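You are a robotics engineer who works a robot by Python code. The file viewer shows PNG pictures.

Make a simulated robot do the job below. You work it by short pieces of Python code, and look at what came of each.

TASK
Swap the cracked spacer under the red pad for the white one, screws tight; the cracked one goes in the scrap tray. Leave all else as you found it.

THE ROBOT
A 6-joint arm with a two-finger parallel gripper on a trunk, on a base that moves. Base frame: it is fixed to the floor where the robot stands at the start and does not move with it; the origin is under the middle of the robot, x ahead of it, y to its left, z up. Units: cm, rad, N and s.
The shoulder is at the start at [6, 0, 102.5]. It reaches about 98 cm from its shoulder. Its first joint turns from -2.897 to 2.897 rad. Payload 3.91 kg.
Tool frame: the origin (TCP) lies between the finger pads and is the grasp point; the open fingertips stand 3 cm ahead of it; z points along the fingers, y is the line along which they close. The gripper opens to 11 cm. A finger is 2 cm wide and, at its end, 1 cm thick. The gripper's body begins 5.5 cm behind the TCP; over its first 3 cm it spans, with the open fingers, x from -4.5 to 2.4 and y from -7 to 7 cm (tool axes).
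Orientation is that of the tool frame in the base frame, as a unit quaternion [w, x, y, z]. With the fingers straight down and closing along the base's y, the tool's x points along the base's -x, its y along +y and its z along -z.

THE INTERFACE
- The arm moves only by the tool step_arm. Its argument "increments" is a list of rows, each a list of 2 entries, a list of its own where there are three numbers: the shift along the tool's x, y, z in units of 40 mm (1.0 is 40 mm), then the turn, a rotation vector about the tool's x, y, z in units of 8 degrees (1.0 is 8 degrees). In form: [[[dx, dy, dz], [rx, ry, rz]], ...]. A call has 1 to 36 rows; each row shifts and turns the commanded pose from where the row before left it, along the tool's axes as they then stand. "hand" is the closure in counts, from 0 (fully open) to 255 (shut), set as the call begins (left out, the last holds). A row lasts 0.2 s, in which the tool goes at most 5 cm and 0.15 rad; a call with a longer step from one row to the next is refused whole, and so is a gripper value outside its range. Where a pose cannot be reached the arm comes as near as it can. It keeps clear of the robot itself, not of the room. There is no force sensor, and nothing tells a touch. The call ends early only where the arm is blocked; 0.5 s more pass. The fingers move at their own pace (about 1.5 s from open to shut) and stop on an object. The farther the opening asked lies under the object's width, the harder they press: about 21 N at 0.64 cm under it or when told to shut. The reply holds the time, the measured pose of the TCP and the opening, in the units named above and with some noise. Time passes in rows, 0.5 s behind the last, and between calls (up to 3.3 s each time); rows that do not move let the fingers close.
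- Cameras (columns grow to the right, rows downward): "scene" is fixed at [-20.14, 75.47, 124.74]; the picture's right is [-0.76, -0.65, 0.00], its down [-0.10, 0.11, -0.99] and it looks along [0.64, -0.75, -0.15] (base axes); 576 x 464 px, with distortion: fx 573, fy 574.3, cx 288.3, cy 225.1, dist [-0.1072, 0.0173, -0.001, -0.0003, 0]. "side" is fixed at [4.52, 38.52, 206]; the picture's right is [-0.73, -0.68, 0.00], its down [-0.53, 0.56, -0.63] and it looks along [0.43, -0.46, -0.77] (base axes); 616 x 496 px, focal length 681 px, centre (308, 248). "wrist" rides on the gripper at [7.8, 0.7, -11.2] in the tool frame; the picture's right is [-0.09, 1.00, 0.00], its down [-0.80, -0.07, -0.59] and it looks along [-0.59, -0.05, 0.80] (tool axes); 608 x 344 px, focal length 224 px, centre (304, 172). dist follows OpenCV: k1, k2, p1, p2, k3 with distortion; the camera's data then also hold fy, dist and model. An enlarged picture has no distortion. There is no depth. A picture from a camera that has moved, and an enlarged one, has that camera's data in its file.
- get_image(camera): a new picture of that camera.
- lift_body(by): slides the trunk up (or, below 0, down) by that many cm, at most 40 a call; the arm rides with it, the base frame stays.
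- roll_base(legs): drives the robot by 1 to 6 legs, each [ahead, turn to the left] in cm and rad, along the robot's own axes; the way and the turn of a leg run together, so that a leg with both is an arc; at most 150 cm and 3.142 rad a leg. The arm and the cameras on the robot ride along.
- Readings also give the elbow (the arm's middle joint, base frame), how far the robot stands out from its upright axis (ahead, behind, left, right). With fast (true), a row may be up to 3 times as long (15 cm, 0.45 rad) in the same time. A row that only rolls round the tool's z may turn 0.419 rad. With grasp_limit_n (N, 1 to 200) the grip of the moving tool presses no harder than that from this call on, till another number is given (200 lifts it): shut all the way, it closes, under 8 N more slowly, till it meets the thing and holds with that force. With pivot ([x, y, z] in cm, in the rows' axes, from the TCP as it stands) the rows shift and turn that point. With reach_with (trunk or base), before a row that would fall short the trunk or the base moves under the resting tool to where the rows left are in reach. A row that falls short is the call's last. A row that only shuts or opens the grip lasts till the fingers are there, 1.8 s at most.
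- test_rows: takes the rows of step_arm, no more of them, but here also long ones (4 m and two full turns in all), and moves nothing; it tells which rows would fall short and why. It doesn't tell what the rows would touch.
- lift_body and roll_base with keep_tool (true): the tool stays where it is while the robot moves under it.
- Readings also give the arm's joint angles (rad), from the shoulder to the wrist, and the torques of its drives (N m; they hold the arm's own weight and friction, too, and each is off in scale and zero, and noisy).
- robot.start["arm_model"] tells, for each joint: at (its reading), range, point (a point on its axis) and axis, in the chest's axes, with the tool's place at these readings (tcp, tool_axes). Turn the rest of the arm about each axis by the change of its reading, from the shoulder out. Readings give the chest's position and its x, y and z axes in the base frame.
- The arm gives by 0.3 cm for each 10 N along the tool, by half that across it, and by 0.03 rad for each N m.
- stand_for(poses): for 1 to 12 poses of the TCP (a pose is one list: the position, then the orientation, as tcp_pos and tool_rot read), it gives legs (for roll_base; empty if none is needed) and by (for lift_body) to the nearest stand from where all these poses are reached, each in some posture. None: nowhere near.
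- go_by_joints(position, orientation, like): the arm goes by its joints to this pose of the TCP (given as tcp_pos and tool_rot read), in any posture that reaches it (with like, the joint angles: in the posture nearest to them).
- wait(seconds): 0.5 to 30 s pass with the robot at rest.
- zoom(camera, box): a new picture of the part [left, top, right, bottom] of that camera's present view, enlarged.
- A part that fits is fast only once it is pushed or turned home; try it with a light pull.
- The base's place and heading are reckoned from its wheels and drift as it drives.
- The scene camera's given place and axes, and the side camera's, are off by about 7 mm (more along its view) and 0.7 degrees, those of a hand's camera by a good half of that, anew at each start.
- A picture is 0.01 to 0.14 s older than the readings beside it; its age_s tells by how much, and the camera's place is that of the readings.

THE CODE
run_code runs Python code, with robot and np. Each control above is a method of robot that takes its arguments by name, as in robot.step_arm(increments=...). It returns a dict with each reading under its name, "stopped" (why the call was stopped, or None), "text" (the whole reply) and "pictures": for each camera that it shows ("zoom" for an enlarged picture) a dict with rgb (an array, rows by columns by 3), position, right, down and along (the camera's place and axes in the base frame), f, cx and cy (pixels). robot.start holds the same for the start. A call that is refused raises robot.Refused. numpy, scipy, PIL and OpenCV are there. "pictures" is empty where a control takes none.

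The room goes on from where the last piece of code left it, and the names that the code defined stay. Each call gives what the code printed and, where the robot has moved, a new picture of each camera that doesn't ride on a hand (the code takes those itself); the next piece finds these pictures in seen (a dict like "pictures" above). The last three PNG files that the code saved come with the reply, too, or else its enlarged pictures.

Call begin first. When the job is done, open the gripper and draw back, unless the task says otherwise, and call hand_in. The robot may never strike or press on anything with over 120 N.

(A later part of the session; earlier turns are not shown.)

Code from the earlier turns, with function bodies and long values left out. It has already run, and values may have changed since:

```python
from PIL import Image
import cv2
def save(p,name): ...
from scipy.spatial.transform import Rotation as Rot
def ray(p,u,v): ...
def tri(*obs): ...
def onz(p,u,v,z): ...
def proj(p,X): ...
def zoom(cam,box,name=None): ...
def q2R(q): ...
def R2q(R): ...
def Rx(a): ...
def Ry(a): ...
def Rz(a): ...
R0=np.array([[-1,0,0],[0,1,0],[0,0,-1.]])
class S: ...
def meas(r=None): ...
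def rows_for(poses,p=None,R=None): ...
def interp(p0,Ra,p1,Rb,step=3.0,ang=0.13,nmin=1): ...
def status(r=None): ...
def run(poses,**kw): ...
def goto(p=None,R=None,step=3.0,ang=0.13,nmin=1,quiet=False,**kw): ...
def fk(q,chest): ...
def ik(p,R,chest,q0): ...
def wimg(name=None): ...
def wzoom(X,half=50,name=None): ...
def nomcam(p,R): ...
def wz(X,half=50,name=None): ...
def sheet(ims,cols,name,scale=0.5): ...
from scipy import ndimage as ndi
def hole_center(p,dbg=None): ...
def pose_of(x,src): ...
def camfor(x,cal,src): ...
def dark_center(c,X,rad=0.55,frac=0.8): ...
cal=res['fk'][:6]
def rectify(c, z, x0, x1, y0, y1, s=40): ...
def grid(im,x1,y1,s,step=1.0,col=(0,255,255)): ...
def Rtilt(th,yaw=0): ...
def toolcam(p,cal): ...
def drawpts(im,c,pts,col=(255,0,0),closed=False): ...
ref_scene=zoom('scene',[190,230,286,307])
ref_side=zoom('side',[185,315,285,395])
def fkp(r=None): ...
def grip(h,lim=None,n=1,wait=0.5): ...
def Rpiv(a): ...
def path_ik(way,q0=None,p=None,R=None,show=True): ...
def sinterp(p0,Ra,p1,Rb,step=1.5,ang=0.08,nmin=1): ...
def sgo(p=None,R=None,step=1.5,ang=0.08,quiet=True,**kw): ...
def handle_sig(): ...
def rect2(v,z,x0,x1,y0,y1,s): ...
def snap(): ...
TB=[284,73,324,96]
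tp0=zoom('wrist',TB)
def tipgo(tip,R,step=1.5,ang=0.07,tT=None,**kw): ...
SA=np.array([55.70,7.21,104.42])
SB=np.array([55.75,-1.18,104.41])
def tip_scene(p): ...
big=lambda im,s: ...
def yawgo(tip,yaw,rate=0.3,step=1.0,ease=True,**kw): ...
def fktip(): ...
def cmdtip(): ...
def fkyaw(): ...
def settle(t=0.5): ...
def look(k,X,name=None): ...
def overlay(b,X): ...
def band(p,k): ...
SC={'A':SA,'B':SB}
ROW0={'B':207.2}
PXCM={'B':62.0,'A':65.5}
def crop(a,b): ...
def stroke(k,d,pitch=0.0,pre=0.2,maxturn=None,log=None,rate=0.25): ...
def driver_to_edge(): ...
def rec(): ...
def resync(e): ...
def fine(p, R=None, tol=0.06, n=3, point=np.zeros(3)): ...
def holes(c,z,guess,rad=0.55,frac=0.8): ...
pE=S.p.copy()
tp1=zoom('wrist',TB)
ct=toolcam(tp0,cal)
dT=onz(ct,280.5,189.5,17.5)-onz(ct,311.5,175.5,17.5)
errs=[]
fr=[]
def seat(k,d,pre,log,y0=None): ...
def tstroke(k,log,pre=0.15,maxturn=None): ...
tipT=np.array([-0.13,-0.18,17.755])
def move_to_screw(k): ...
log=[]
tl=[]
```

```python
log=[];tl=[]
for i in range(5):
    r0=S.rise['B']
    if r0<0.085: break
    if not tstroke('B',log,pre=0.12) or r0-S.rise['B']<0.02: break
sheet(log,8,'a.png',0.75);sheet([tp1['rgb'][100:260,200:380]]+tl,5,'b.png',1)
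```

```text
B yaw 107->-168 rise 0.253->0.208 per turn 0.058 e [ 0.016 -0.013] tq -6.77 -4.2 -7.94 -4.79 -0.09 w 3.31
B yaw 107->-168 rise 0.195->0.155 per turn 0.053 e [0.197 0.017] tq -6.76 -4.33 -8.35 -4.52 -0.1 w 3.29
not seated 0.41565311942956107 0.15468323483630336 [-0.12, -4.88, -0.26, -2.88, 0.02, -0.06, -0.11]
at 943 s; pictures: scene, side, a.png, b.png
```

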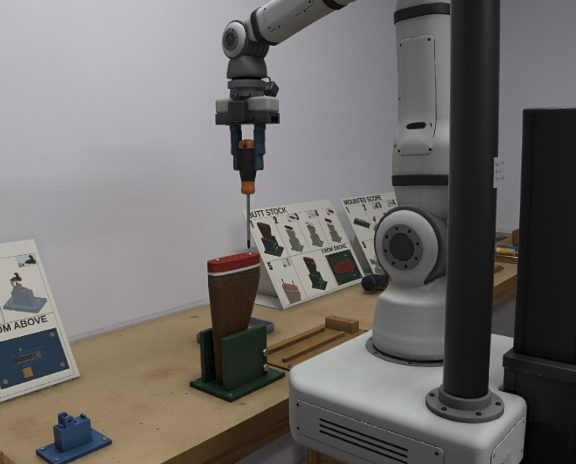

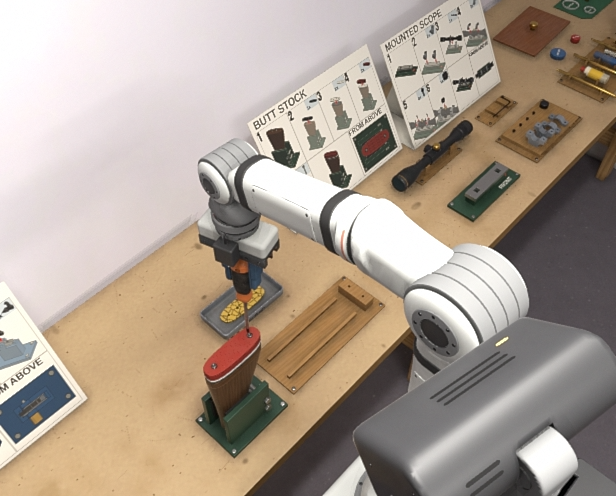

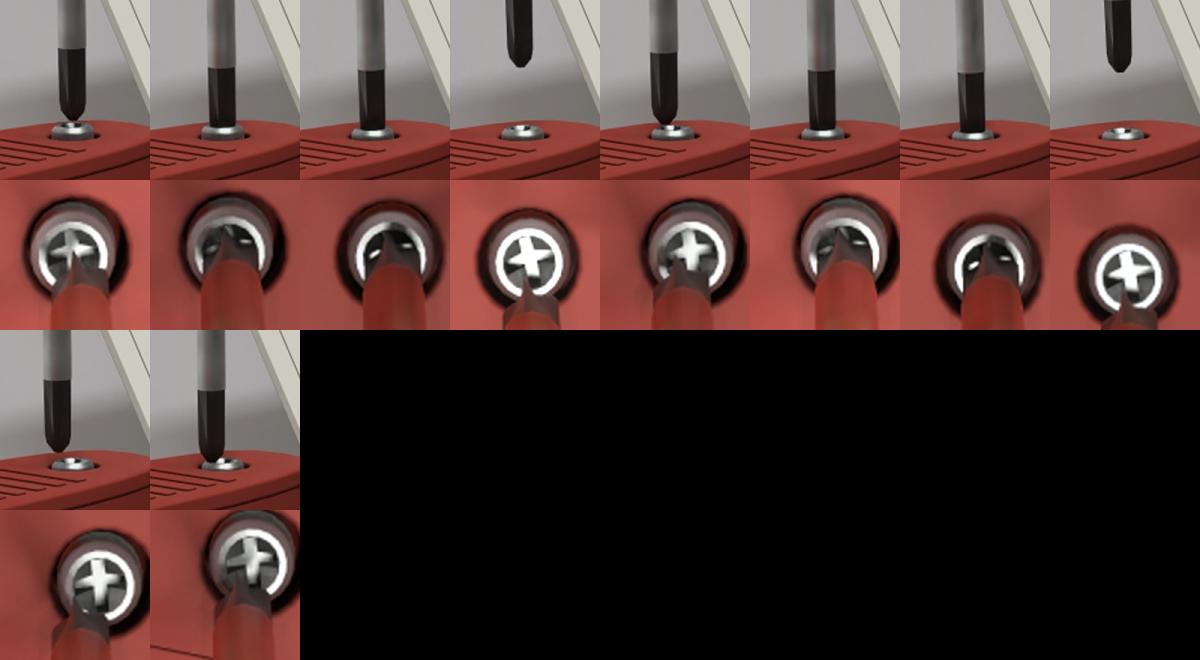

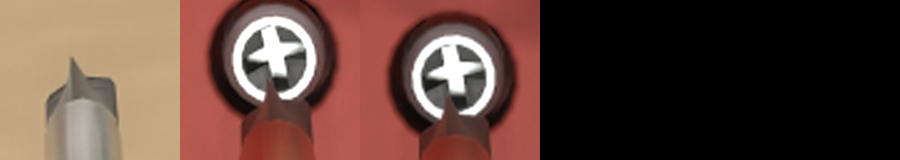

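```python
errs=[];rec();print(fktip()-cmdtip())
t=cmdtip();yawgo([t[0],t[1],106.8],S.yaw)
def darkmap(im):
    g=ndi.gaussian_filter(im.astype(float).mean(2),1.0);bg=np.median(g[100:330,150:450])
    return np.clip(1-g/bg,0,0.45).astype(np.float32)
TPL=darkmap(tp1['rgb'])[148:204,238:326]
def tipmeas(show=None):
    p=zoom('wrist',TB);D=darkmap(p['rgb'])
    m=cv2.matchTemplate(D[90:300,170:400],TPL,cv2.TM_CCOEFF_NORMED);_,mx,_,loc=cv2.minMaxLoc(m)
    du,dv=loc[0]+170-238,loc[1]+90-148
    ct=toolcam(p,cal);d=onz(ct,280.5+du,189.5+dv,17.5)-onz(ct,311.5,175.5,17.5)
    if show is not None:
        im=p['rgb'].copy();cv2.rectangle(im,(238+du,148+dv),(326+du,204+dv),(0,255,0),1);show.append(im[100:290,180:400])
    return d[:2],mx
sh=[]
for dx,dy,y in ((0,-4,S.yaw),(3.5,0,S.yaw),(3.5,0,30),(3.5,0,-60),(3.5,0,-150)):
    yawgo([SB[0]+dx,SB[1]+dy,106.8],y,rate=0.14);settle();print(tipmeas(sh),fktip()-cmdtip());rec()
sheet(sh,5,'a.png',1)
```

```text
[ 0.25  -0.004 -0.125  0.172  0.189 -0.359]
[ 0.193  0.049 -0.125]
(array([ 0.281, -0.69 ]), 0.6716740131378174) [ 0.179 -0.033 -0.151]
[ 0.115 -0.023 -0.151 -0.03  -0.204 -0.253]
(array([-0.184,  0.235]), 0.37836378812789917) [ 0.348 -0.038 -0.052]
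[ 0.284 -0.001 -0.052 -0.118 -0.202 -0.281]
(array([-0.393, -0.161]), 0.9275200366973877) [ 0.181  0.132 -0.112]
[ 0.152  0.1   -0.112  0.108 -0.094 -0.235]
(array([-0.409, -0.162]), 0.6697195768356323) [ 0.259  0.173 -0.064]
[ 0.194  0.141 -0.063  0.106 -0.208  0.097]
(array([-0.385, -0.16 ]), 0.6975024342536926) [ 0.23   0.229 -0.09 ]
[ 0.255  0.227 -0.09   0.002  0.081 -0.115]
at 958 s; pictures: scene, side, a.png
```

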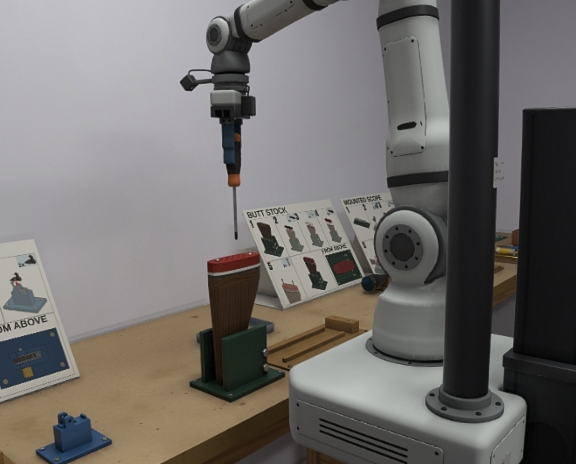

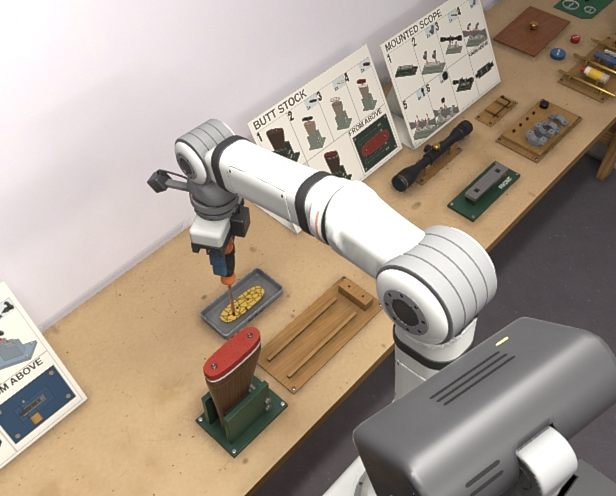

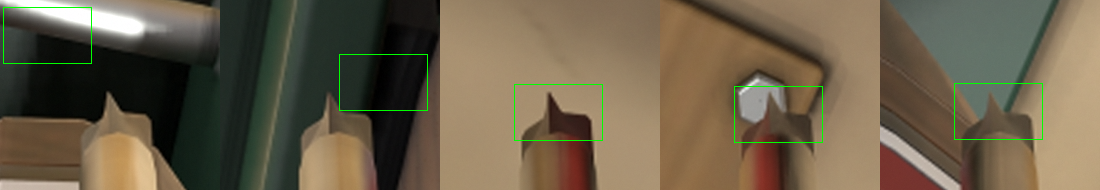

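```python
resync(np.mean(errs,0))
def ferr():
    p,R=fkp();return np.r_[p-S.p,np.degrees(Rot.from_matrix(R@S.R.T).as_rotvec())]
def seat(k,d,pre,log,y0=None):
    global tipT
    X=SC[k];q1={'A':-11.0,'B':2.0}[k];lo,hi=-166-q1,166-q1
    base=S.cross[k]-S.off
    if y0 is None: y0=base+90*np.ceil((lo-base)/90) if d>0 else base+90*np.floor((hi-base)/90)
    top=X[2]+S.rise[k];xy=X[:2]
    t=cmdtip();yawgo([t[0],t[1],106.5],S.yaw);E=[ferr()]
    yawgo([X[0]+3.5,X[1],106.5],30,rate=0.14);settle();E.append(ferr())
    dxy,mx=tipmeas(tl)
    if mx>0.75: tipT=np.r_[dxy,tipT[2]]
    else: print('tip not found',mx)
    yawgo([*xy,106.5],y0,rate=0.14);settle();E.append(ferr())
    em=np.mean(E,0);resync(em*0.8)
    yawgo([*xy,top+0.9],y0,step=0.5)
    yawgo([*xy,top+0.25],y0,step=0.4);settle()
    for i in range(2):
        e=fktip()[:2]-X[:2]
        if np.abs(e).max()<0.08: break
        xy=xy-0.6*e;yawgo([*xy,top+0.15-0.1*i],y0,step=0.4);settle()
    log.append(crop(*look(k,X+[0,0,S.rise[k]])))
    yawgo([*xy,top-0.3],y0,step=0.2);settle()
    tq=S.last['joint torques']
    if tq[3]>-5.2:
        print('early contact',tq);log.append(crop(*look(k,X+[0,0,S.rise[k]])));yawgo([*xy,top+1.0],y0,step=0.5);return None
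    z=top-0.40-pre
    yawgo([*xy,z],y0,step=0.2);settle()
    a,b=look(k,X+[0,0,S.rise[k]]);r0=(ROW0[k]-band(a,k)[0])/PXCM[k];log.append(crop(a,b))
    print('  tipT',tipT,'sync',em)
    if r0-S.rise[k]>0.06:
        print('not seated',r0,S.rise[k],S.last['joint torques']);yawgo([*xy,top+1.0],y0,step=0.5);return None
    return y0,lo,hi,z,r0,e
def tstroke(k,log,pre=0.15,maxturn=None):
    X=SC[k];s=seat(k,-1,pre,log)
    if s is None: return False
    y0,lo,hi,z,r0,e=s;y1=lo if maxturn is None else max(lo,y0-maxturn);t0=S.last['joint torques']
    xy=X[:2]
    yawgo([*xy,z+0.07*(y1-y0)/360],y1,rate=0.14);settle()
    a,b=look(k,X+[0,0,S.rise[k]]);r1=(ROW0[k]-band(a,k)[0])/PXCM[k];log.append(crop(a,b));t1=S.last['joint torques']
    print(k,'yaw %.0f->%.0f rise %.3f->%.3f per turn %.3f'%(y0,y1,r0,r1,(r1-r0)*360/(y1-y0)),'e',e,'tq',t0[1],t0[3],t1[1],t1[3],t1[6],'w',S.last['width'])
    S.rise[k]=r1;S.cross[k]=(y1+S.off+5)%90
    yawgo([*xy,X[2]+r1+1.3],y1,step=0.5);settle()
    log.append(crop(*look(k,X+[0,0,r1])))
    return True
log=[];tl=[]
for i in range(2):
    r0=S.rise['B']
    if r0<0.085: break
    if not tstroke('B',log,pre=0.17) or r0-S.rise['B']<0.02: break
sheet(log,8,'a.png',0.75);sheet(tl,5,'b.png',1)
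```

```text
tipT [-0.387 -0.144 17.755] sync [ 0.007  0.092  0.039  0.074 -0.018  0.037]
B yaw 107->-168 rise 0.142->0.091 per turn 0.067 e [0.055 0.068] tq -8.5 -5.26 -8.74 -5.32 -0.09 w 3.29
  tipT [-0.372 -0.125 17.755] sync [ 0.021 -0.031 -0.027  0.092  0.001  0.225]
B yaw 107->-168 rise 0.084->0.030 per turn 0.071 e [-0.059  0.017] tq -8.44 -4.87 -8.38 -5.14 -0.12 w 3.28
at 1010 s; pictures: scene, side, a.png, b.png
```

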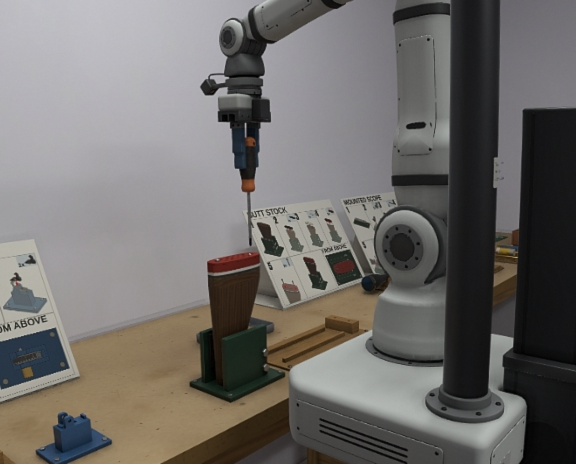

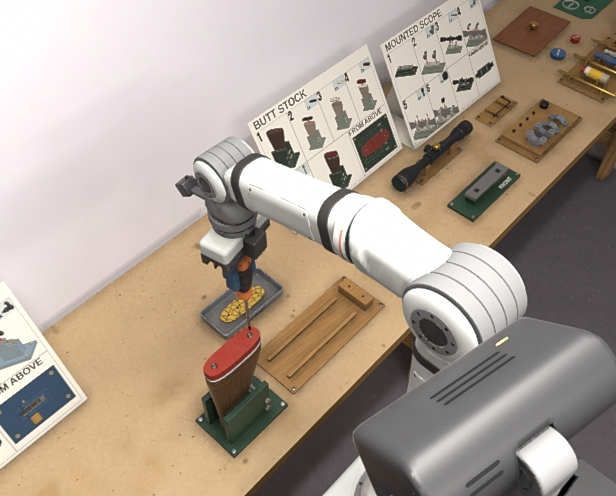

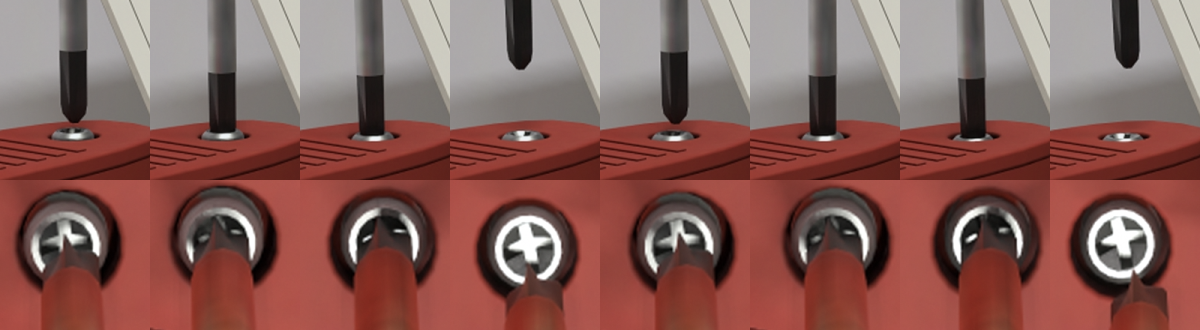

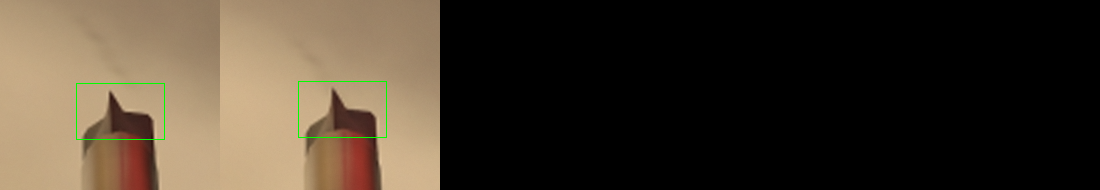

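```python
move_to_screw('A')
log=[];tl=[]
for i in range(6):
    r0=S.rise['A']
    if r0<0.072: break
    if not tstroke('A',log,pre=0.17) or r0-S.rise['A']<0.02: break
sheet(log,8,'a.png',0.7);sheet(tl,5,'b.png',1)
```

```text
tipT [-0.376 -0.075 17.755] sync [-0.066 -0.033  0.089 -0.063 -0.065 -0.144]
A yaw 119->-155 rise 0.320->0.264 per turn 0.074 e [-0.04  -0.016] tq -7.85 -4.75 -9.0 -5.56 -0.14 w 3.28
  tipT [-0.385 -0.068 17.755] sync [-0.071  0.038  0.111 -0.05   0.171  0.182]
A yaw 120->-155 rise 0.266->0.205 per turn 0.079 e [-0.053 -0.129] tq -8.24 -4.87 -8.34 -4.89 -0.1 w 3.28
  tipT [-0.41  -0.07  17.755] sync [ 0.037 -0.018 -0.037  0.039 -0.007 -0.12 ]
A yaw 120->-155 rise 0.208->0.138 per turn 0.092 e [-0.022 -0.026] tq -9.02 -5.38 -9.06 -5.45 -0.13 w 3.25
  tipT [-0.427 -0.063 17.755] sync [-0.152  0.08   0.117  0.004 -0.015 -0.052]
A yaw 120->-155 rise 0.149->0.082 per turn 0.088 e [0.1   0.015] tq -7.98 -4.74 -8.86 -5.34 -0.11 w 3.25
  tipT [-0.476 -0.067 17.755] sync [-0.067  0.009  0.079 -0.063 -0.066 -0.166]
A yaw 120->-155 rise 0.086->0.028 per turn 0.076 e [-0.073  0.029] tq -7.97 -4.59 -9.26 -5.39 -0.12 w 3.25
at 1145 s; pictures: scene, side, a.png, b.png
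```

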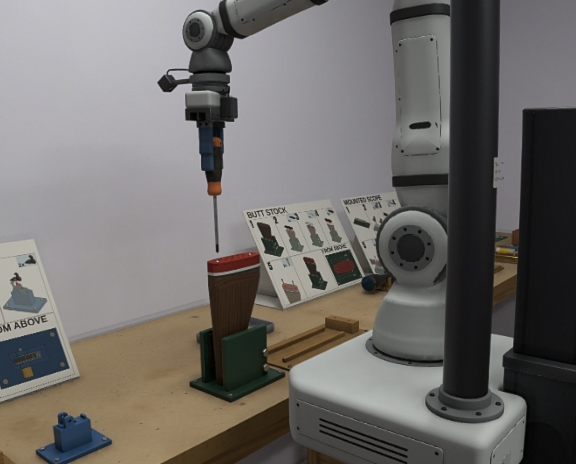

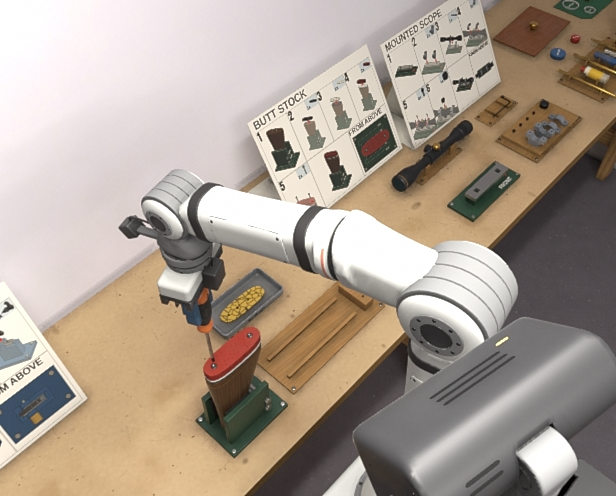

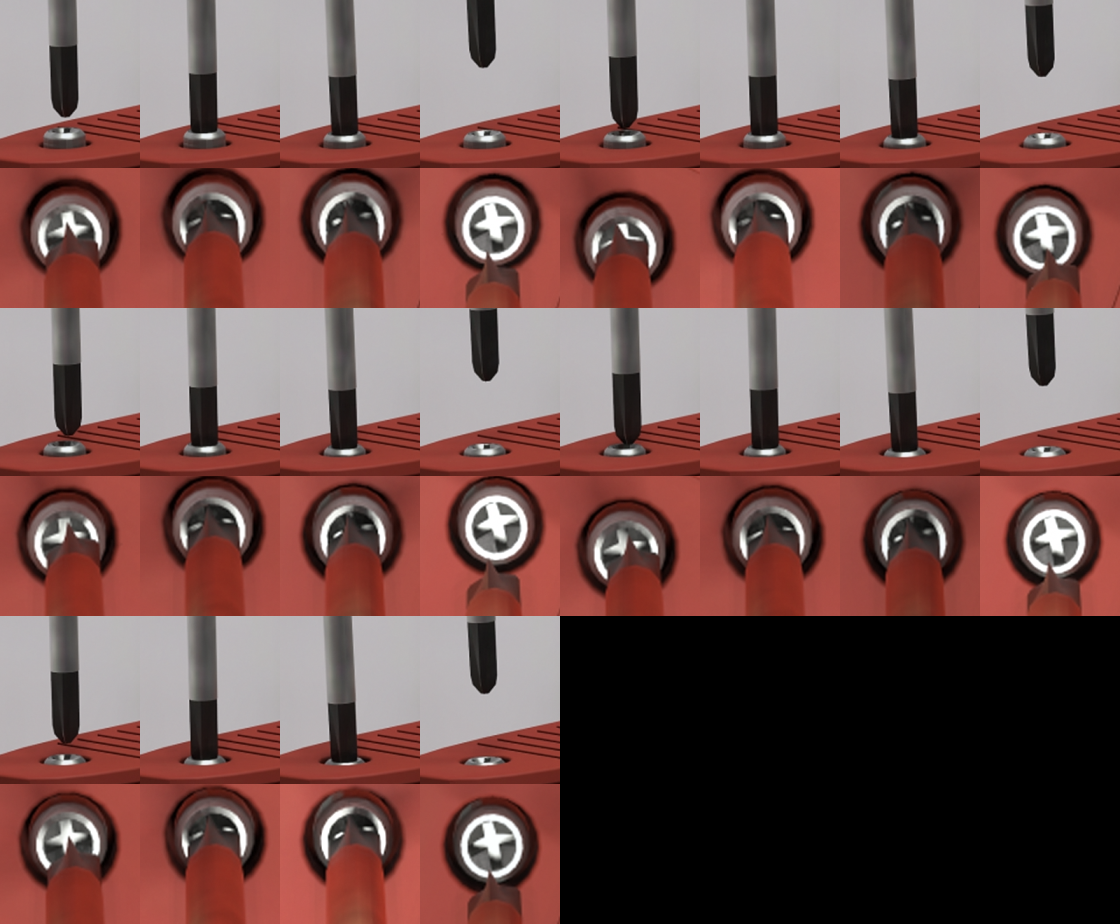

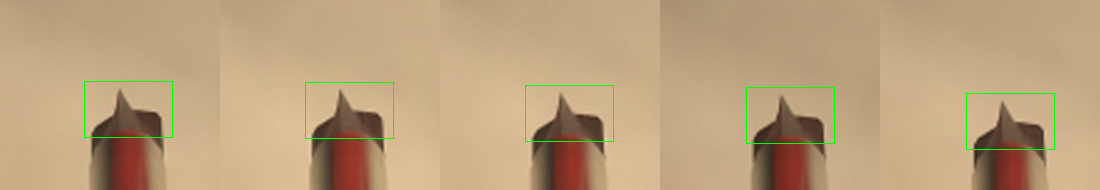

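```python
def tq7(n=3):
    v=[]
    for i in range(n):
        S.last=robot.step_arm(increments=[[[0,0,0],[0,0,0]]]);v.append(S.last['joint torques'][6])
    return np.mean(v)
def final(k,pre=0.3,lim=0.15,first=60):
    X=SC[k];log=[];s=seat(k,-1,pre,log)
    if s is None: sheet(log,4,'a.png',1);return
    y0,lo,hi,z,r0,e=s;b0=tq7();print('start',y0,r0,b0,S.last['joint torques'])
    y=y0;st=first
    while y>lo+5:
        y-=st;yawgo([*X[:2],z+0.07*(y-y0)/360],y,rate=0.1);t1=S.last['joint torques'][6];t=tq7(2)
        a,b=look(k,X);r=(ROW0[k]-band(a,k)[0])/PXCM[k]
        print('yaw %.0f fk %.1f rise %.3f tq %.2f %.3f'%(y,fkyaw(),r,t1-b0,t-b0),S.last['joint torques'][3],S.last['width'])
        st=12 if (r>0.012 and abs(t-b0)<0.04) else 5
        if abs(t-b0)>0.03 or r<0.012: log.append(crop(a,b))
        if abs(t-b0)>lim or r>r0+0.04 or r<-0.03: break
    S.rise[k]=r;S.zfin=z+0.07*(y-y0)/360
    sheet(log[-12:],6,'a.png',0.9)
tl=[]
hz0=zoom('wrist',[234,80,374,210],'b.png')
final('A')
```

```text
tipT [-0.477 -0.059 17.755] sync [-0.085  0.059  0.051  0.019  0.104  0.091]
start 120.0 0.030495484324940415 -0.09000000000000001 [-0.11, -7.34, -0.24, -4.46, 0.07, -0.37, -0.1]
yaw 60 fk 60.5 rise 0.011 tq 0.05 0.000 -4.44 3.25
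yaw 55 fk 55.1 rise 0.008 tq -0.04 -0.010 -4.34 3.25
yaw 50 fk 50.2 rise 0.005 tq -0.02 0.005 -4.19 3.25
yaw 45 fk 45.3 rise 0.005 tq 0.04 0.045 -4.43 3.25
yaw 40 fk 40.3 rise 0.004 tq 0.05 0.010 -4.49 3.25
yaw 35 fk 35.2 rise 0.004 tq 0.03 0.010 -4.38 3.25
yaw 30 fk 30.3 rise 0.003 tq 0.02 0.030 -5.0 3.25
yaw 25 fk 25.2 rise 0.001 tq 0.05 0.025 -4.54 3.25
yaw 20 fk 20.3 rise 0.002 tq 0.02 0.000 -4.45 3.25
yaw 15 fk 15.4 rise 0.002 tq 0.05 0.025 -4.56 3.25
yaw 10 fk 10.4 rise 0.001 tq 0.00 0.045 -4.54 3.25
yaw 5 fk 5.2 rise -0.002 tq 0.06 0.035 -4.66 3.25
yaw 0 fk 0.4 rise -0.001 tq 0.06 0.055 -4.46 3.25
yaw -5 fk -4.9 rise -0.007 tq 0.03 0.050 -4.42 3.27
yaw -10 fk -9.6 rise -0.008 tq 0.08 0.075 -4.48 3.25
yaw -15 fk -14.7 rise -0.012 tq 0.04 0.000 -4.33 3.25
yaw -20 fk -19.8 rise -0.011 tq 0.08 0.050 -4.36 3.25
yaw -25 fk -24.5 rise -0.010 tq 0.07 0.060 -4.47 3.25
yaw -30 fk -29.8 rise -0.013 tq 0.09 0.040 -4.21 3.25
yaw -35 fk -34.6 rise -0.015 tq 0.07 0.075 -4.36 3.25
yaw -40 fk -39.7 rise -0.016 tq 0.03 0.060 -4.57 3.25
yaw -45 fk -44.7 rise -0.018 tq 0.08 0.050 -4.39 3.25
yaw -50 fk -49.9 rise -0.016 tq 0.06 0.060 -5.25 3.25
yaw -55 fk -54.7 rise -0.018 tq 0.13 0.045 -5.01 3.25
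yaw -60 fk -59.8 rise -0.020 tq 0.10 0.085 -4.95 3.25
yaw -65 fk -64.9 rise -0.020 tq 0.08 0.090 -4.09 3.25
yaw -70 fk -69.6 rise -0.018 tq 0.13 0.080 -4.87 3.25
yaw -75 fk -74.8 rise -0.013 tq 0.07 0.075 -5.07 3.25
yaw -80 fk -79.9 rise -0.013 tq 0.13 0.065 -4.99 3.25
yaw -85 fk -84.6 rise -0.016 tq 0.05 0.045 -4.53 3.25
yaw -90 fk -89.8 rise -0.015 tq 0.15 0.070 -4.61 3.25
yaw -95 fk -94.9 rise -0.017 tq 0.15 0.060 -4.74 3.25
yaw -100 fk -99.6 rise -0.018 tq 0.11 0.035 -5.08 3.25
yaw -105 fk -104.8 rise -0.017 tq 0.16 0.050 -5.19 3.25
yaw -110 fk -109.6 rise -0.019 tq 0.11 0.090 -4.47 3.25
yaw -115 fk -114.8 rise -0.015 tq 0.18 0.045 -5.25 3.25
yaw -120 fk -119.7 rise -0.018 tq 0.14 0.090 -5.2 3.25
yaw -125 fk -124.7 rise -0.015 tq 0.16 0.135 -5.17 3.25
yaw -130 fk -129.7 rise -0.016 tq 0.15 0.125 -4.83 3.25
yaw -135 fk -134.9 rise -0.017 tq 0.18 0.070 -5.26 3.25
yaw -140 fk -139.7 rise -0.013 tq 0.20 0.150 -4.6 3.25
at 1216 s; pictures: scene, side, b.png, a.png
```

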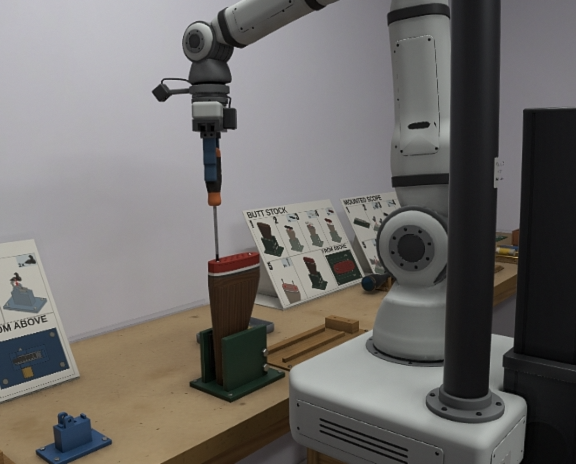

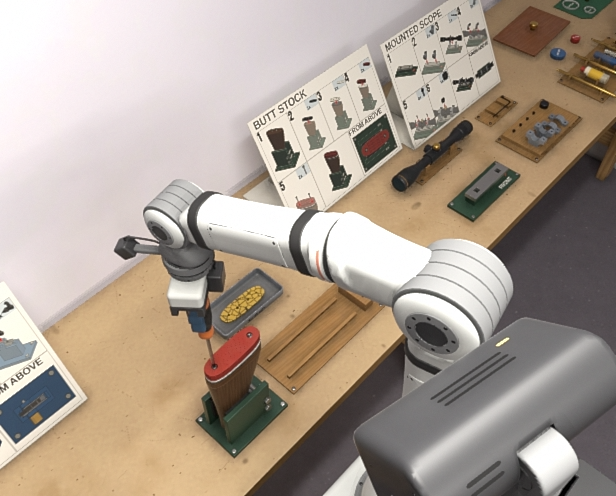

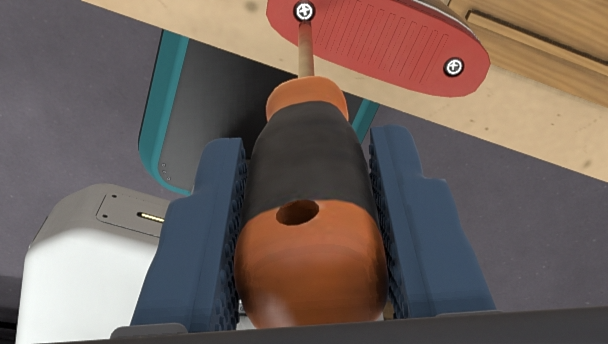

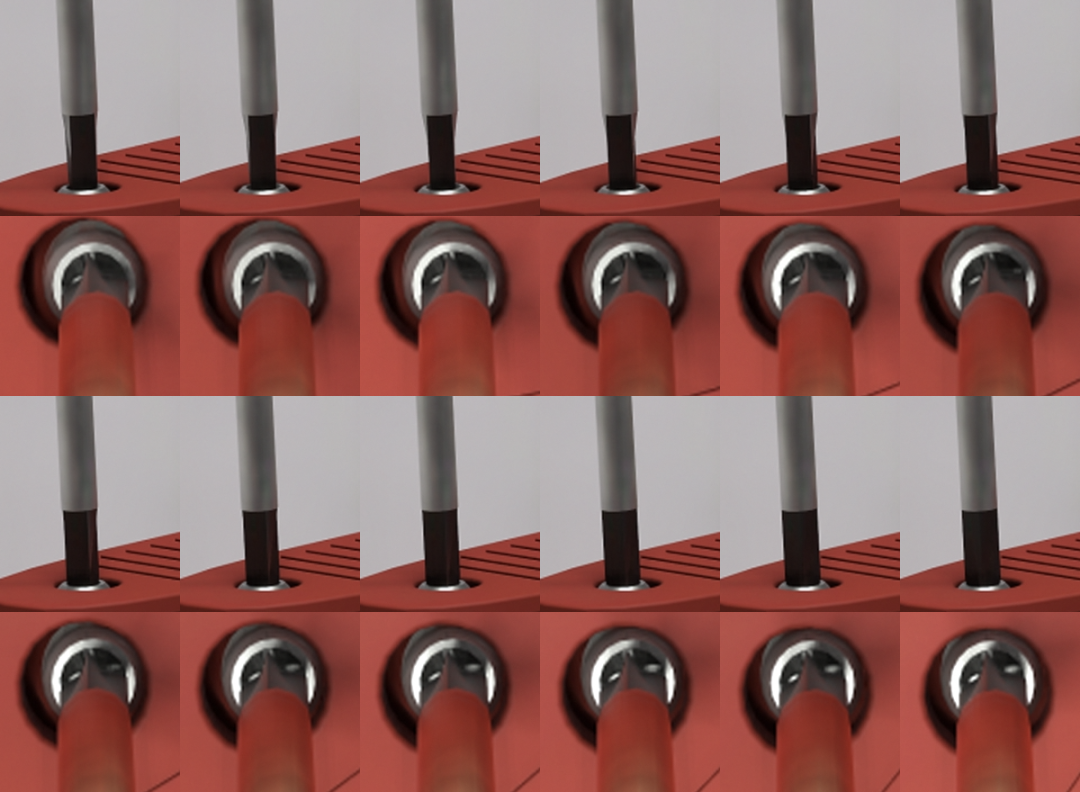

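```python
yA=S.yaw
yawgo([*SA[:2],S.zfin],yA+3,rate=0.1)
yawgo([*SA[:2],106.3],S.yaw,step=0.4);settle()
a,b=look('A',SA);o=overlay(b,SA)
now=zoom('scene',[190,230,286,307])
sheet([big(ref_scene['rgb'][160:220,120:220],5),big(now['rgb'][160:220,120:220],5),big(ref_scene['rgb'][115:175,310:410],5),big(now['rgb'][115:175,310:410],5)],2,'a.png',1)
Image.fromarray(o).save('b.png');zoom('wrist',[234,80,374,210],'c.png');print(S.last['width'],yA)
```

```text
3.25 -140.0
at 1219 s; pictures: scene, side, a.png, b.png, c.png
```

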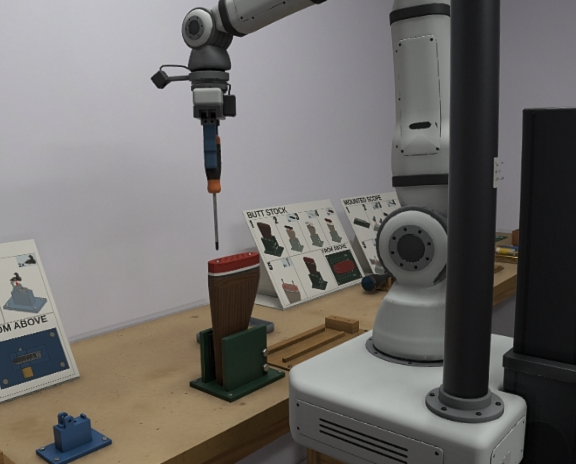

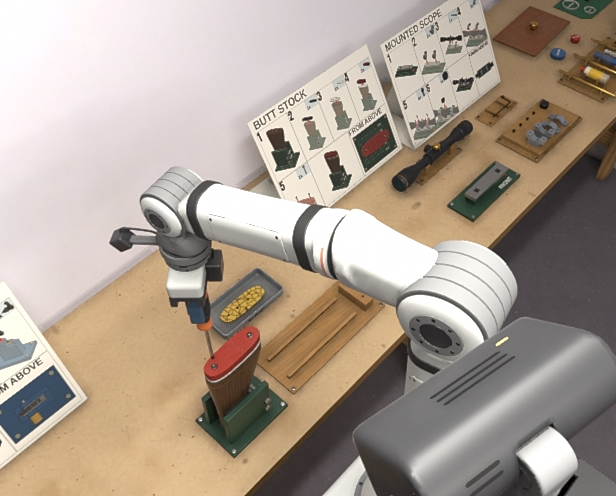

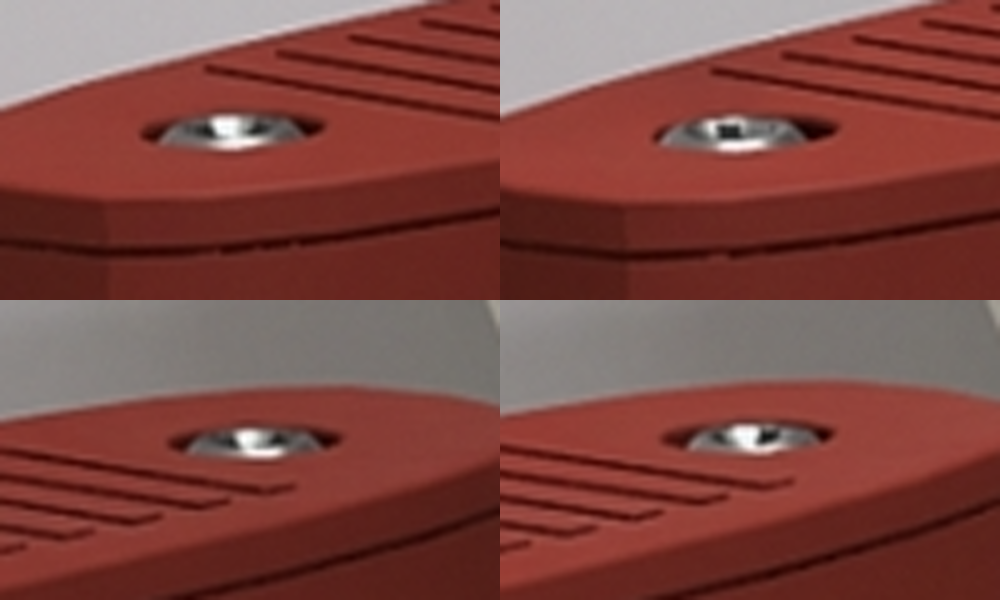

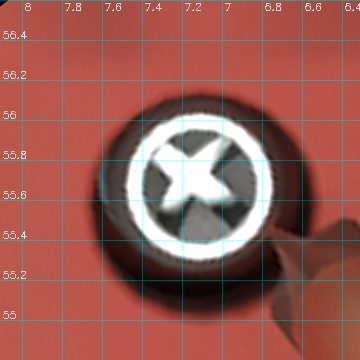

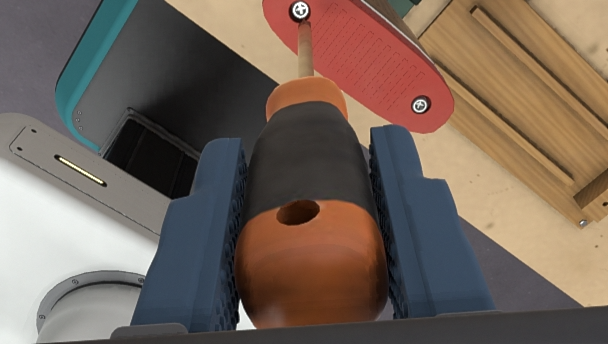

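```python
S.cross['A']=50.0
def final(k,pre=0.3,lim=0.17,first=70,st=10):
    X=SC[k];log=[];s=seat(k,-1,pre,log)
    if s is None: sheet(log,4,'a.png',1);return False
    y0,lo,hi,z,r0,e=s;b0=-0.10;print('start',y0,r0,tq7(),S.last['joint torques'])
    y=y0;step=first;hist=[];done=False
    while y-step>=lo:
        y-=step;step=st;yawgo([*X[:2],z+0.07*(y-y0)/360],y,rate=0.1);t1=S.last['joint torques'][6];t=tq7(1)
        a,b=look(k,X);r=(ROW0[k]-band(a,k)[0])/PXCM[k];hist.append(t1-b0)
        print('yaw %.0f rise %.3f tq %.2f %.2f'%(y,r,t1-b0,t-b0),S.last['joint torques'][3],S.last['width'])
        log.append(crop(a,b))
        if np.mean(hist[-2:])>=lim or r>r0+0.04 or r<-0.04: done=True;break
    S.rise[k]=r;S.cross[k]=(y+S.off+2)%90
    yawgo([*X[:2],z+0.07*(y-y0)/360],y+3,rate=0.1)
    yawgo([*X[:2],106.3],S.yaw,step=0.4);settle()
    sheet(log[-6:],6,'a.png',0.9);return done
move_to_screw('B')
print(final('B'))
a,b=look('B',SB);Image.fromarray(overlay(b,SB)).save('b.png');print(S.cross)
```

```text
tipT [-0.475 -0.076 17.755] sync [ 0.051 -0.033  0.035 -0.024 -0.11   0.12 ]
start 107.0 0.02908731815329515 -0.09000000000000001 [0.08, -6.7, -0.29, -4.2, -0.07, 0.04, -0.08]
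yaw 37 rise 0.006 tq 0.03 0.04 -4.01 3.25
yaw 27 rise 0.002 tq 0.03 0.05 -4.02 3.25
yaw 17 rise -0.000 tq -0.06 0.04 -4.06 3.25
yaw 7 rise -0.001 tq -0.02 0.06 -3.99 3.25
yaw -3 rise -0.001 tq 0.00 0.06 -4.07 3.25
yaw -13 rise -0.003 tq -0.01 0.06 -4.01 3.25
yaw -23 rise -0.008 tq 0.06 0.00 -4.0 3.25
yaw -33 rise -0.009 tq 0.02 0.01 -4.3 3.25
yaw -43 rise -0.015 tq 0.04 0.06 -4.18 3.25
yaw -53 rise -0.015 tq 0.08 0.07 -4.85 3.25
yaw -63 rise -0.016 tq 0.09 0.09 -4.81 3.25
yaw -73 rise -0.014 tq 0.06 0.06 -4.75 3.25
yaw -83 rise -0.016 tq 0.10 0.10 -4.27 3.25
yaw -93 rise -0.015 tq 0.09 0.11 -4.5 3.25
yaw -103 rise -0.020 tq 0.09 0.07 -5.07 3.25
yaw -113 rise -0.019 tq 0.15 0.11 -4.69 3.25
yaw -123 rise -0.015 tq 0.17 0.11 -4.24 3.25
yaw -133 rise -0.016 tq 0.18 0.12 -4.63 3.25
True
{'A': 50.0, 'B': np.float64(58.5)}
at 1264 s; pictures: scene, side, a.png, b.png
```

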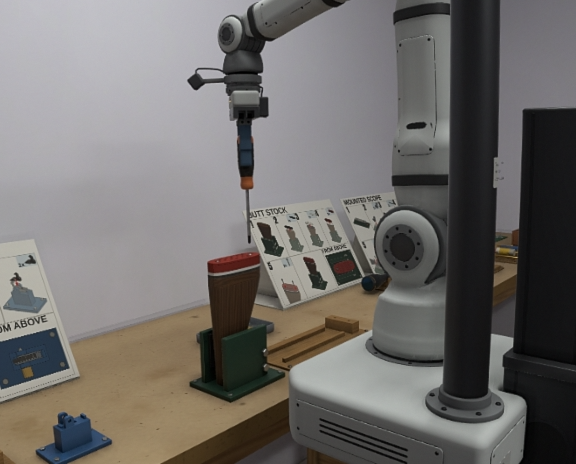

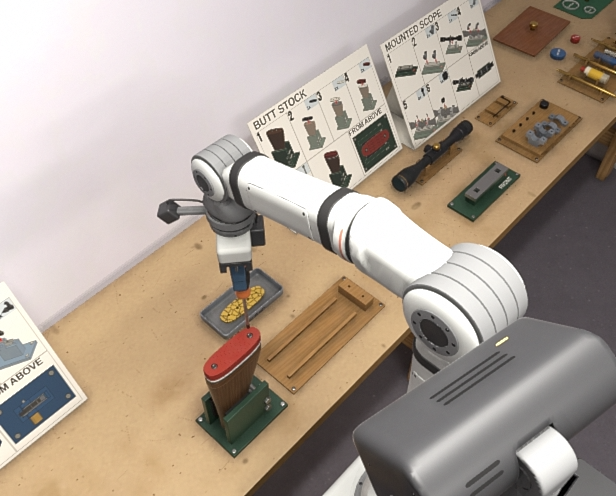

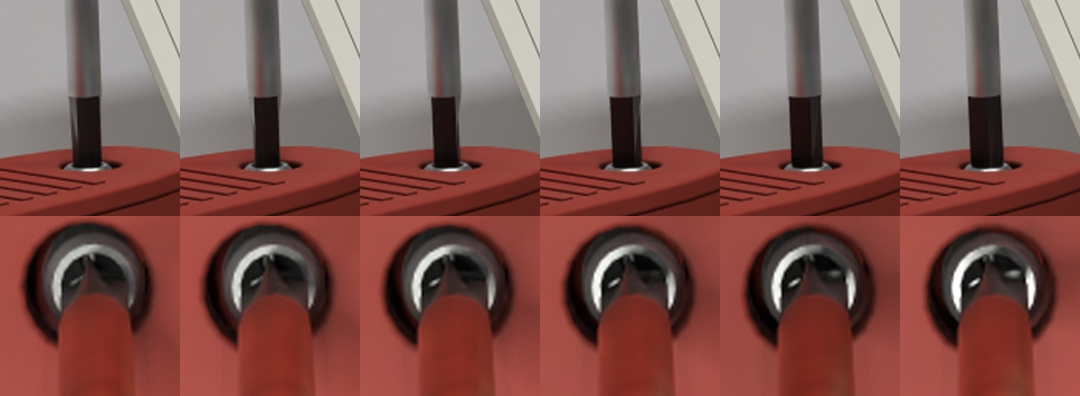

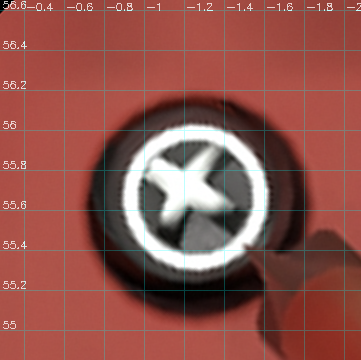

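```python
t=cmdtip();yawgo([t[0]+4,t[1]+4,109],-90,rate=0.14);settle()
now=zoom('scene',[190,230,286,307]);nows=zoom('side',[185,315,285,395])
sheet([big(ref_scene['rgb'][110:320,90:440],1.7),big(now['rgb'][110:320,90:440],1.7)],2,'a.png',1)
sheet([ref_side['rgb'],nows['rgb']],2,'b.png',1)
zoom('scene',[200,245,266,298],'c.png')
```

```text
at 1267 s; pictures: scene, side, a.png, b.png, c.png
```

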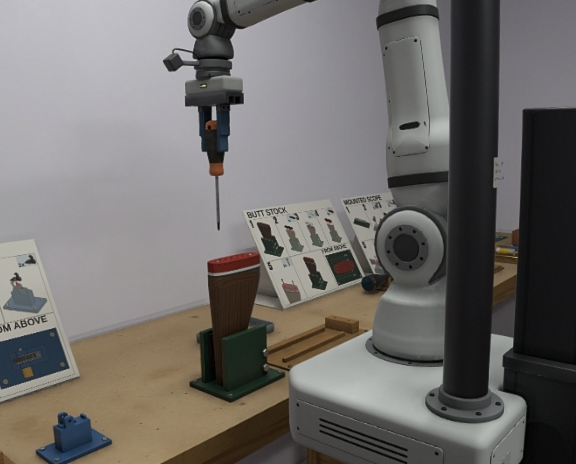

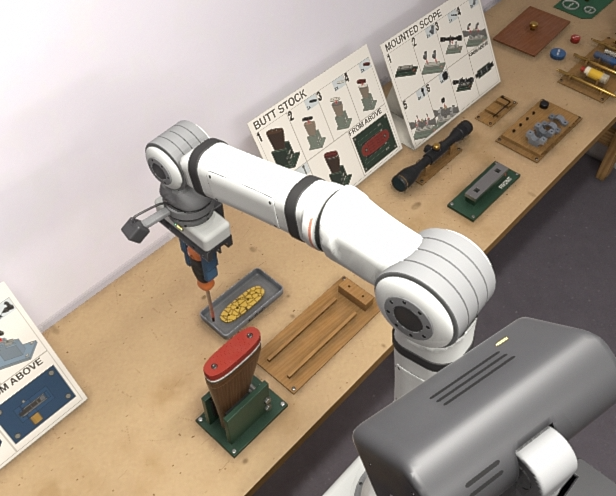

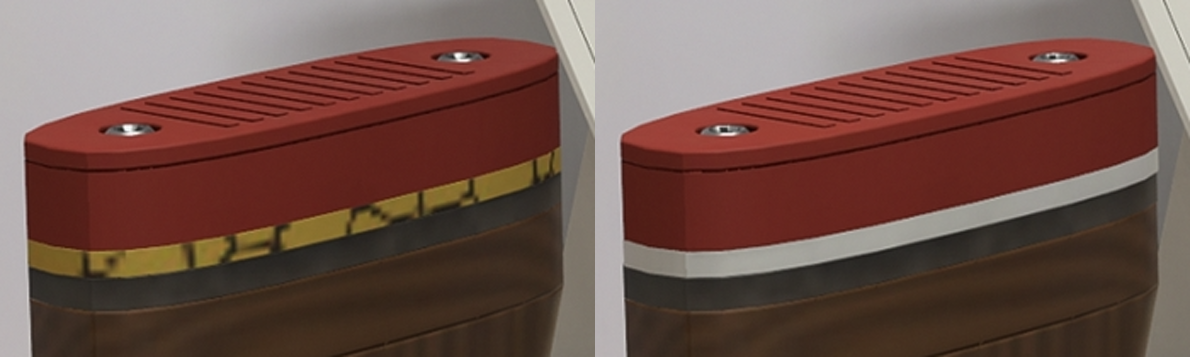

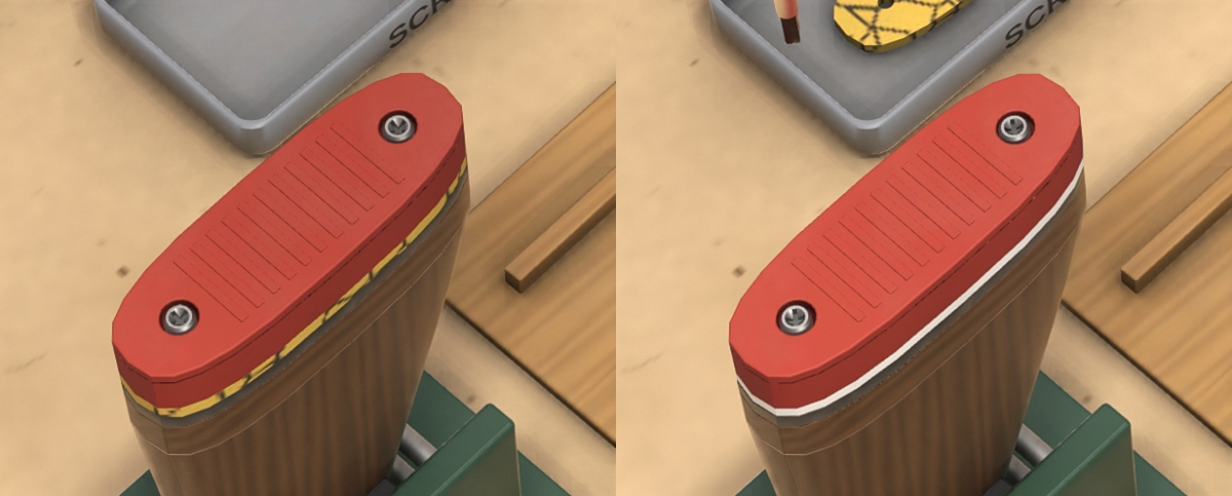

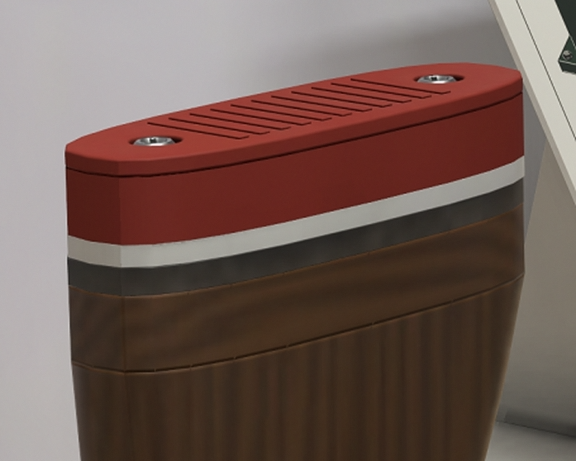

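```python
def recheck(k,lim=0.27,maxturn=110,st=8,pre=0.36):
    X=SC[k];log=[];base=S.cross[k]-S.off;y0=base+90*np.round((40-base)/90)
    s=seat(k,-1,pre,log,y0=y0)
    if s is None: sheet(log,4,'a.png',1);return False
    y0,lo,hi,z,r0,e=s;b0=-0.10;print('start',y0,r0,tq7(),S.last['joint torques'])
    y=y0;hist=[]
    while y0-y<maxturn:
        y-=st;yawgo([*X[:2],z],y,rate=0.08);t1=S.last['joint torques'][6];t=tq7(1)
        a,b=look(k,X);r=(ROW0[k]-band(a,k)[0])/PXCM[k];hist.append(t1-b0)
        print('yaw %.0f fk %.1f rise %.3f tq %.2f %.2f'%(y,fkyaw(),r,t1-b0,t-b0),S.last['joint torques'][3],S.last['width'])
        log.append(crop(a,b))
        if np.mean(hist[-2:])>=lim or hist[-1]>lim+0.06 or r>r0+0.035 or (len(hist)>3 and hist[-1]<max(hist)-0.12): break
    S.rise[k]=r;S.cross[k]=(y+S.off+2)%90
    yawgo([*X[:2],z],y+3,rate=0.1)
    yawgo([*X[:2],106.3],S.yaw,step=0.4);settle()
    sheet(log[-12:],6,'a.png',0.9)
    a,b=look(k,X);Image.fromarray(overlay(b,X)).save('b.png');print(S.cross)
recheck('A')
```

```text
tipT [-0.484 -0.068 17.755] sync [-0.026  0.039  0.086 -0.047  0.009 -0.327]
start 40.5 -0.022341359474068255 -0.06666666666666667 [0.11, -5.62, -0.27, -3.34, -0.05, 0.2, -0.07]
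yaw 32 fk 32.9 rise -0.023 tq 0.17 0.17 -3.2 3.25
yaw 24 fk 25.0 rise -0.023 tq 0.14 0.19 -3.36 3.25
yaw 16 fk 16.9 rise -0.023 tq 0.22 0.13 -3.4 3.25
yaw 8 fk 9.2 rise -0.025 tq 0.19 0.11 -3.61 3.25
yaw 0 fk 2.0 rise -0.026 tq 0.57 0.61 -4.07 3.28
{'A': np.float64(12.0), 'B': np.float64(58.5)}
at 1290 s; pictures: scene, side, a.png, b.png
```

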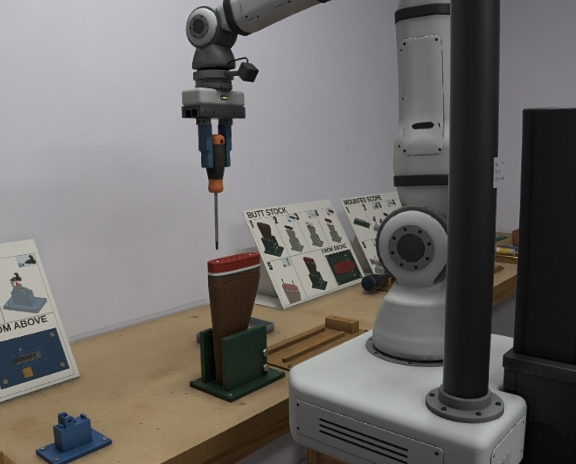

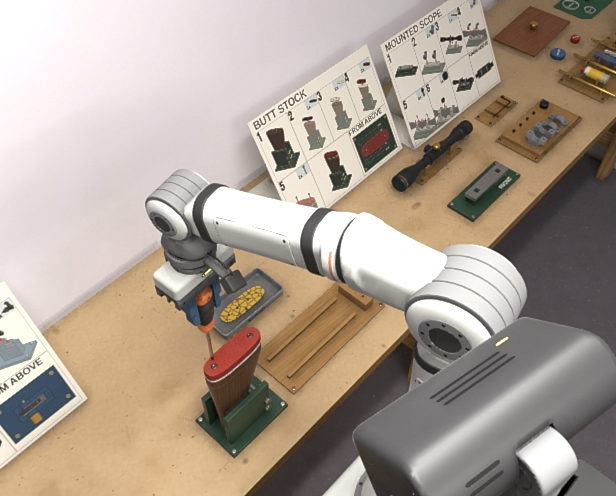

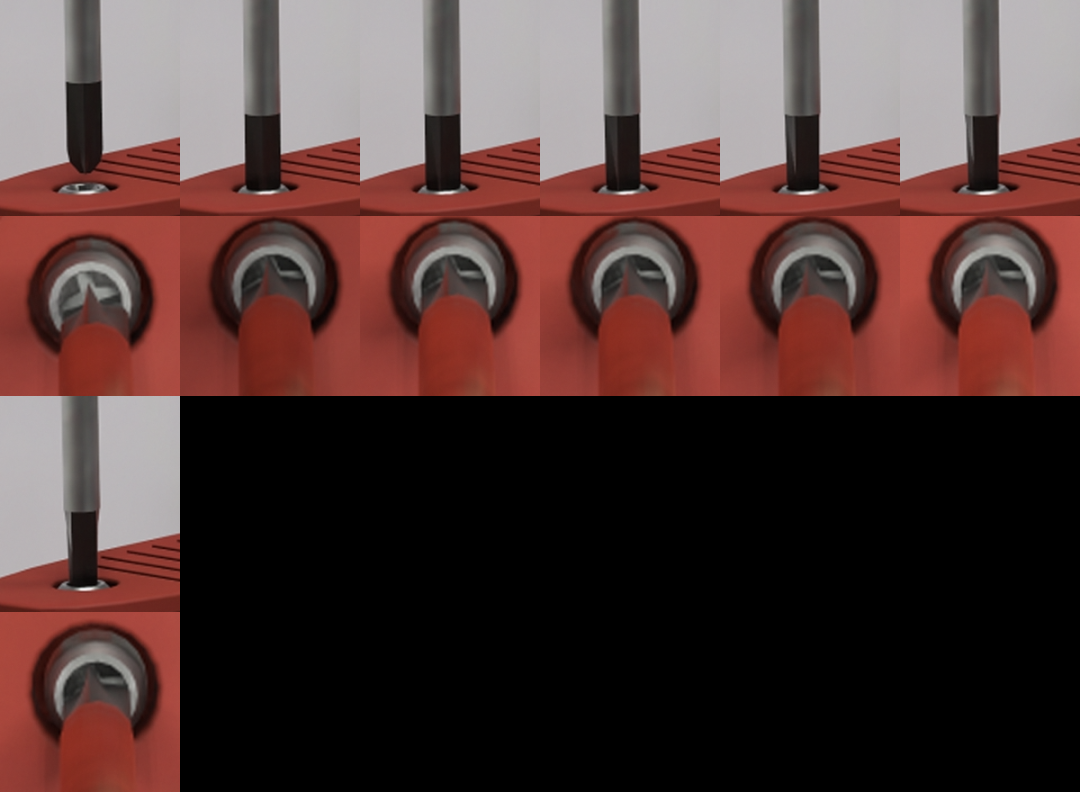

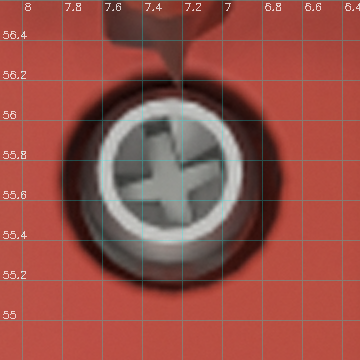

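```python
S.cross['A']=16.0
move_to_screw('B');tl=[]
S.cross['B']=55.0
recheck('B',lim=0.34,maxturn=100,st=5,pre=0.33)
sheet([tp1['rgb'][100:290,180:400]]+tl,3,'c.png',2)
```

```text
tipT [-0.584 -0.06  17.755] sync [-0.006 -0.06   0.034  0.037  0.002  0.051]
start 45.5 -0.013712042898095345 -0.07666666666666667 [0.18, -6.18, -0.19, -3.87, -0.07, 0.23, -0.08]
yaw 40 fk 40.9 rise -0.019 tq 0.16 0.05 -3.56 3.28
yaw 36 fk 36.0 rise -0.022 tq 0.15 0.15 -3.78 3.28
yaw 30 fk 31.0 rise -0.023 tq 0.19 0.13 -3.18 3.28
yaw 26 fk 25.9 rise -0.025 tq 0.16 0.14 -3.35 3.28
yaw 20 fk 20.8 rise -0.027 tq 0.16 0.17 -3.37 3.28
yaw 16 fk 15.9 rise -0.028 tq 0.09 0.18 -3.8 3.28
yaw 10 fk 10.9 rise -0.028 tq 0.15 0.16 -3.8 3.28
yaw 6 fk 6.3 rise -0.028 tq 0.21 0.19 -3.83 3.28
yaw 0 fk 1.0 rise -0.029 tq 0.19 0.17 -3.93 3.28
yaw -4 fk -4.1 rise -0.029 tq 0.22 0.18 -4.04 3.28
yaw -10 fk -9.1 rise -0.031 tq 0.24 0.12 -3.87 3.28
yaw -14 fk -14.0 rise -0.031 tq 0.24 0.19 -3.87 3.28
yaw -20 fk -18.8 rise -0.032 tq 0.23 0.22 -4.07 3.28
yaw -24 fk -23.9 rise -0.034 tq 0.17 0.18 -3.79 3.28
yaw -30 fk -28.9 rise -0.035 tq 0.23 0.21 -4.02 3.28
yaw -34 fk -34.0 rise -0.035 tq 0.26 0.23 -3.59 3.28
yaw -40 fk -38.2 rise -0.035 tq 0.60 0.55 -4.07 3.29
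{'A': 16.0, 'B': np.float64(62.0)}
at 1328 s; pictures: scene, side, a.png, b.png, c.png
```

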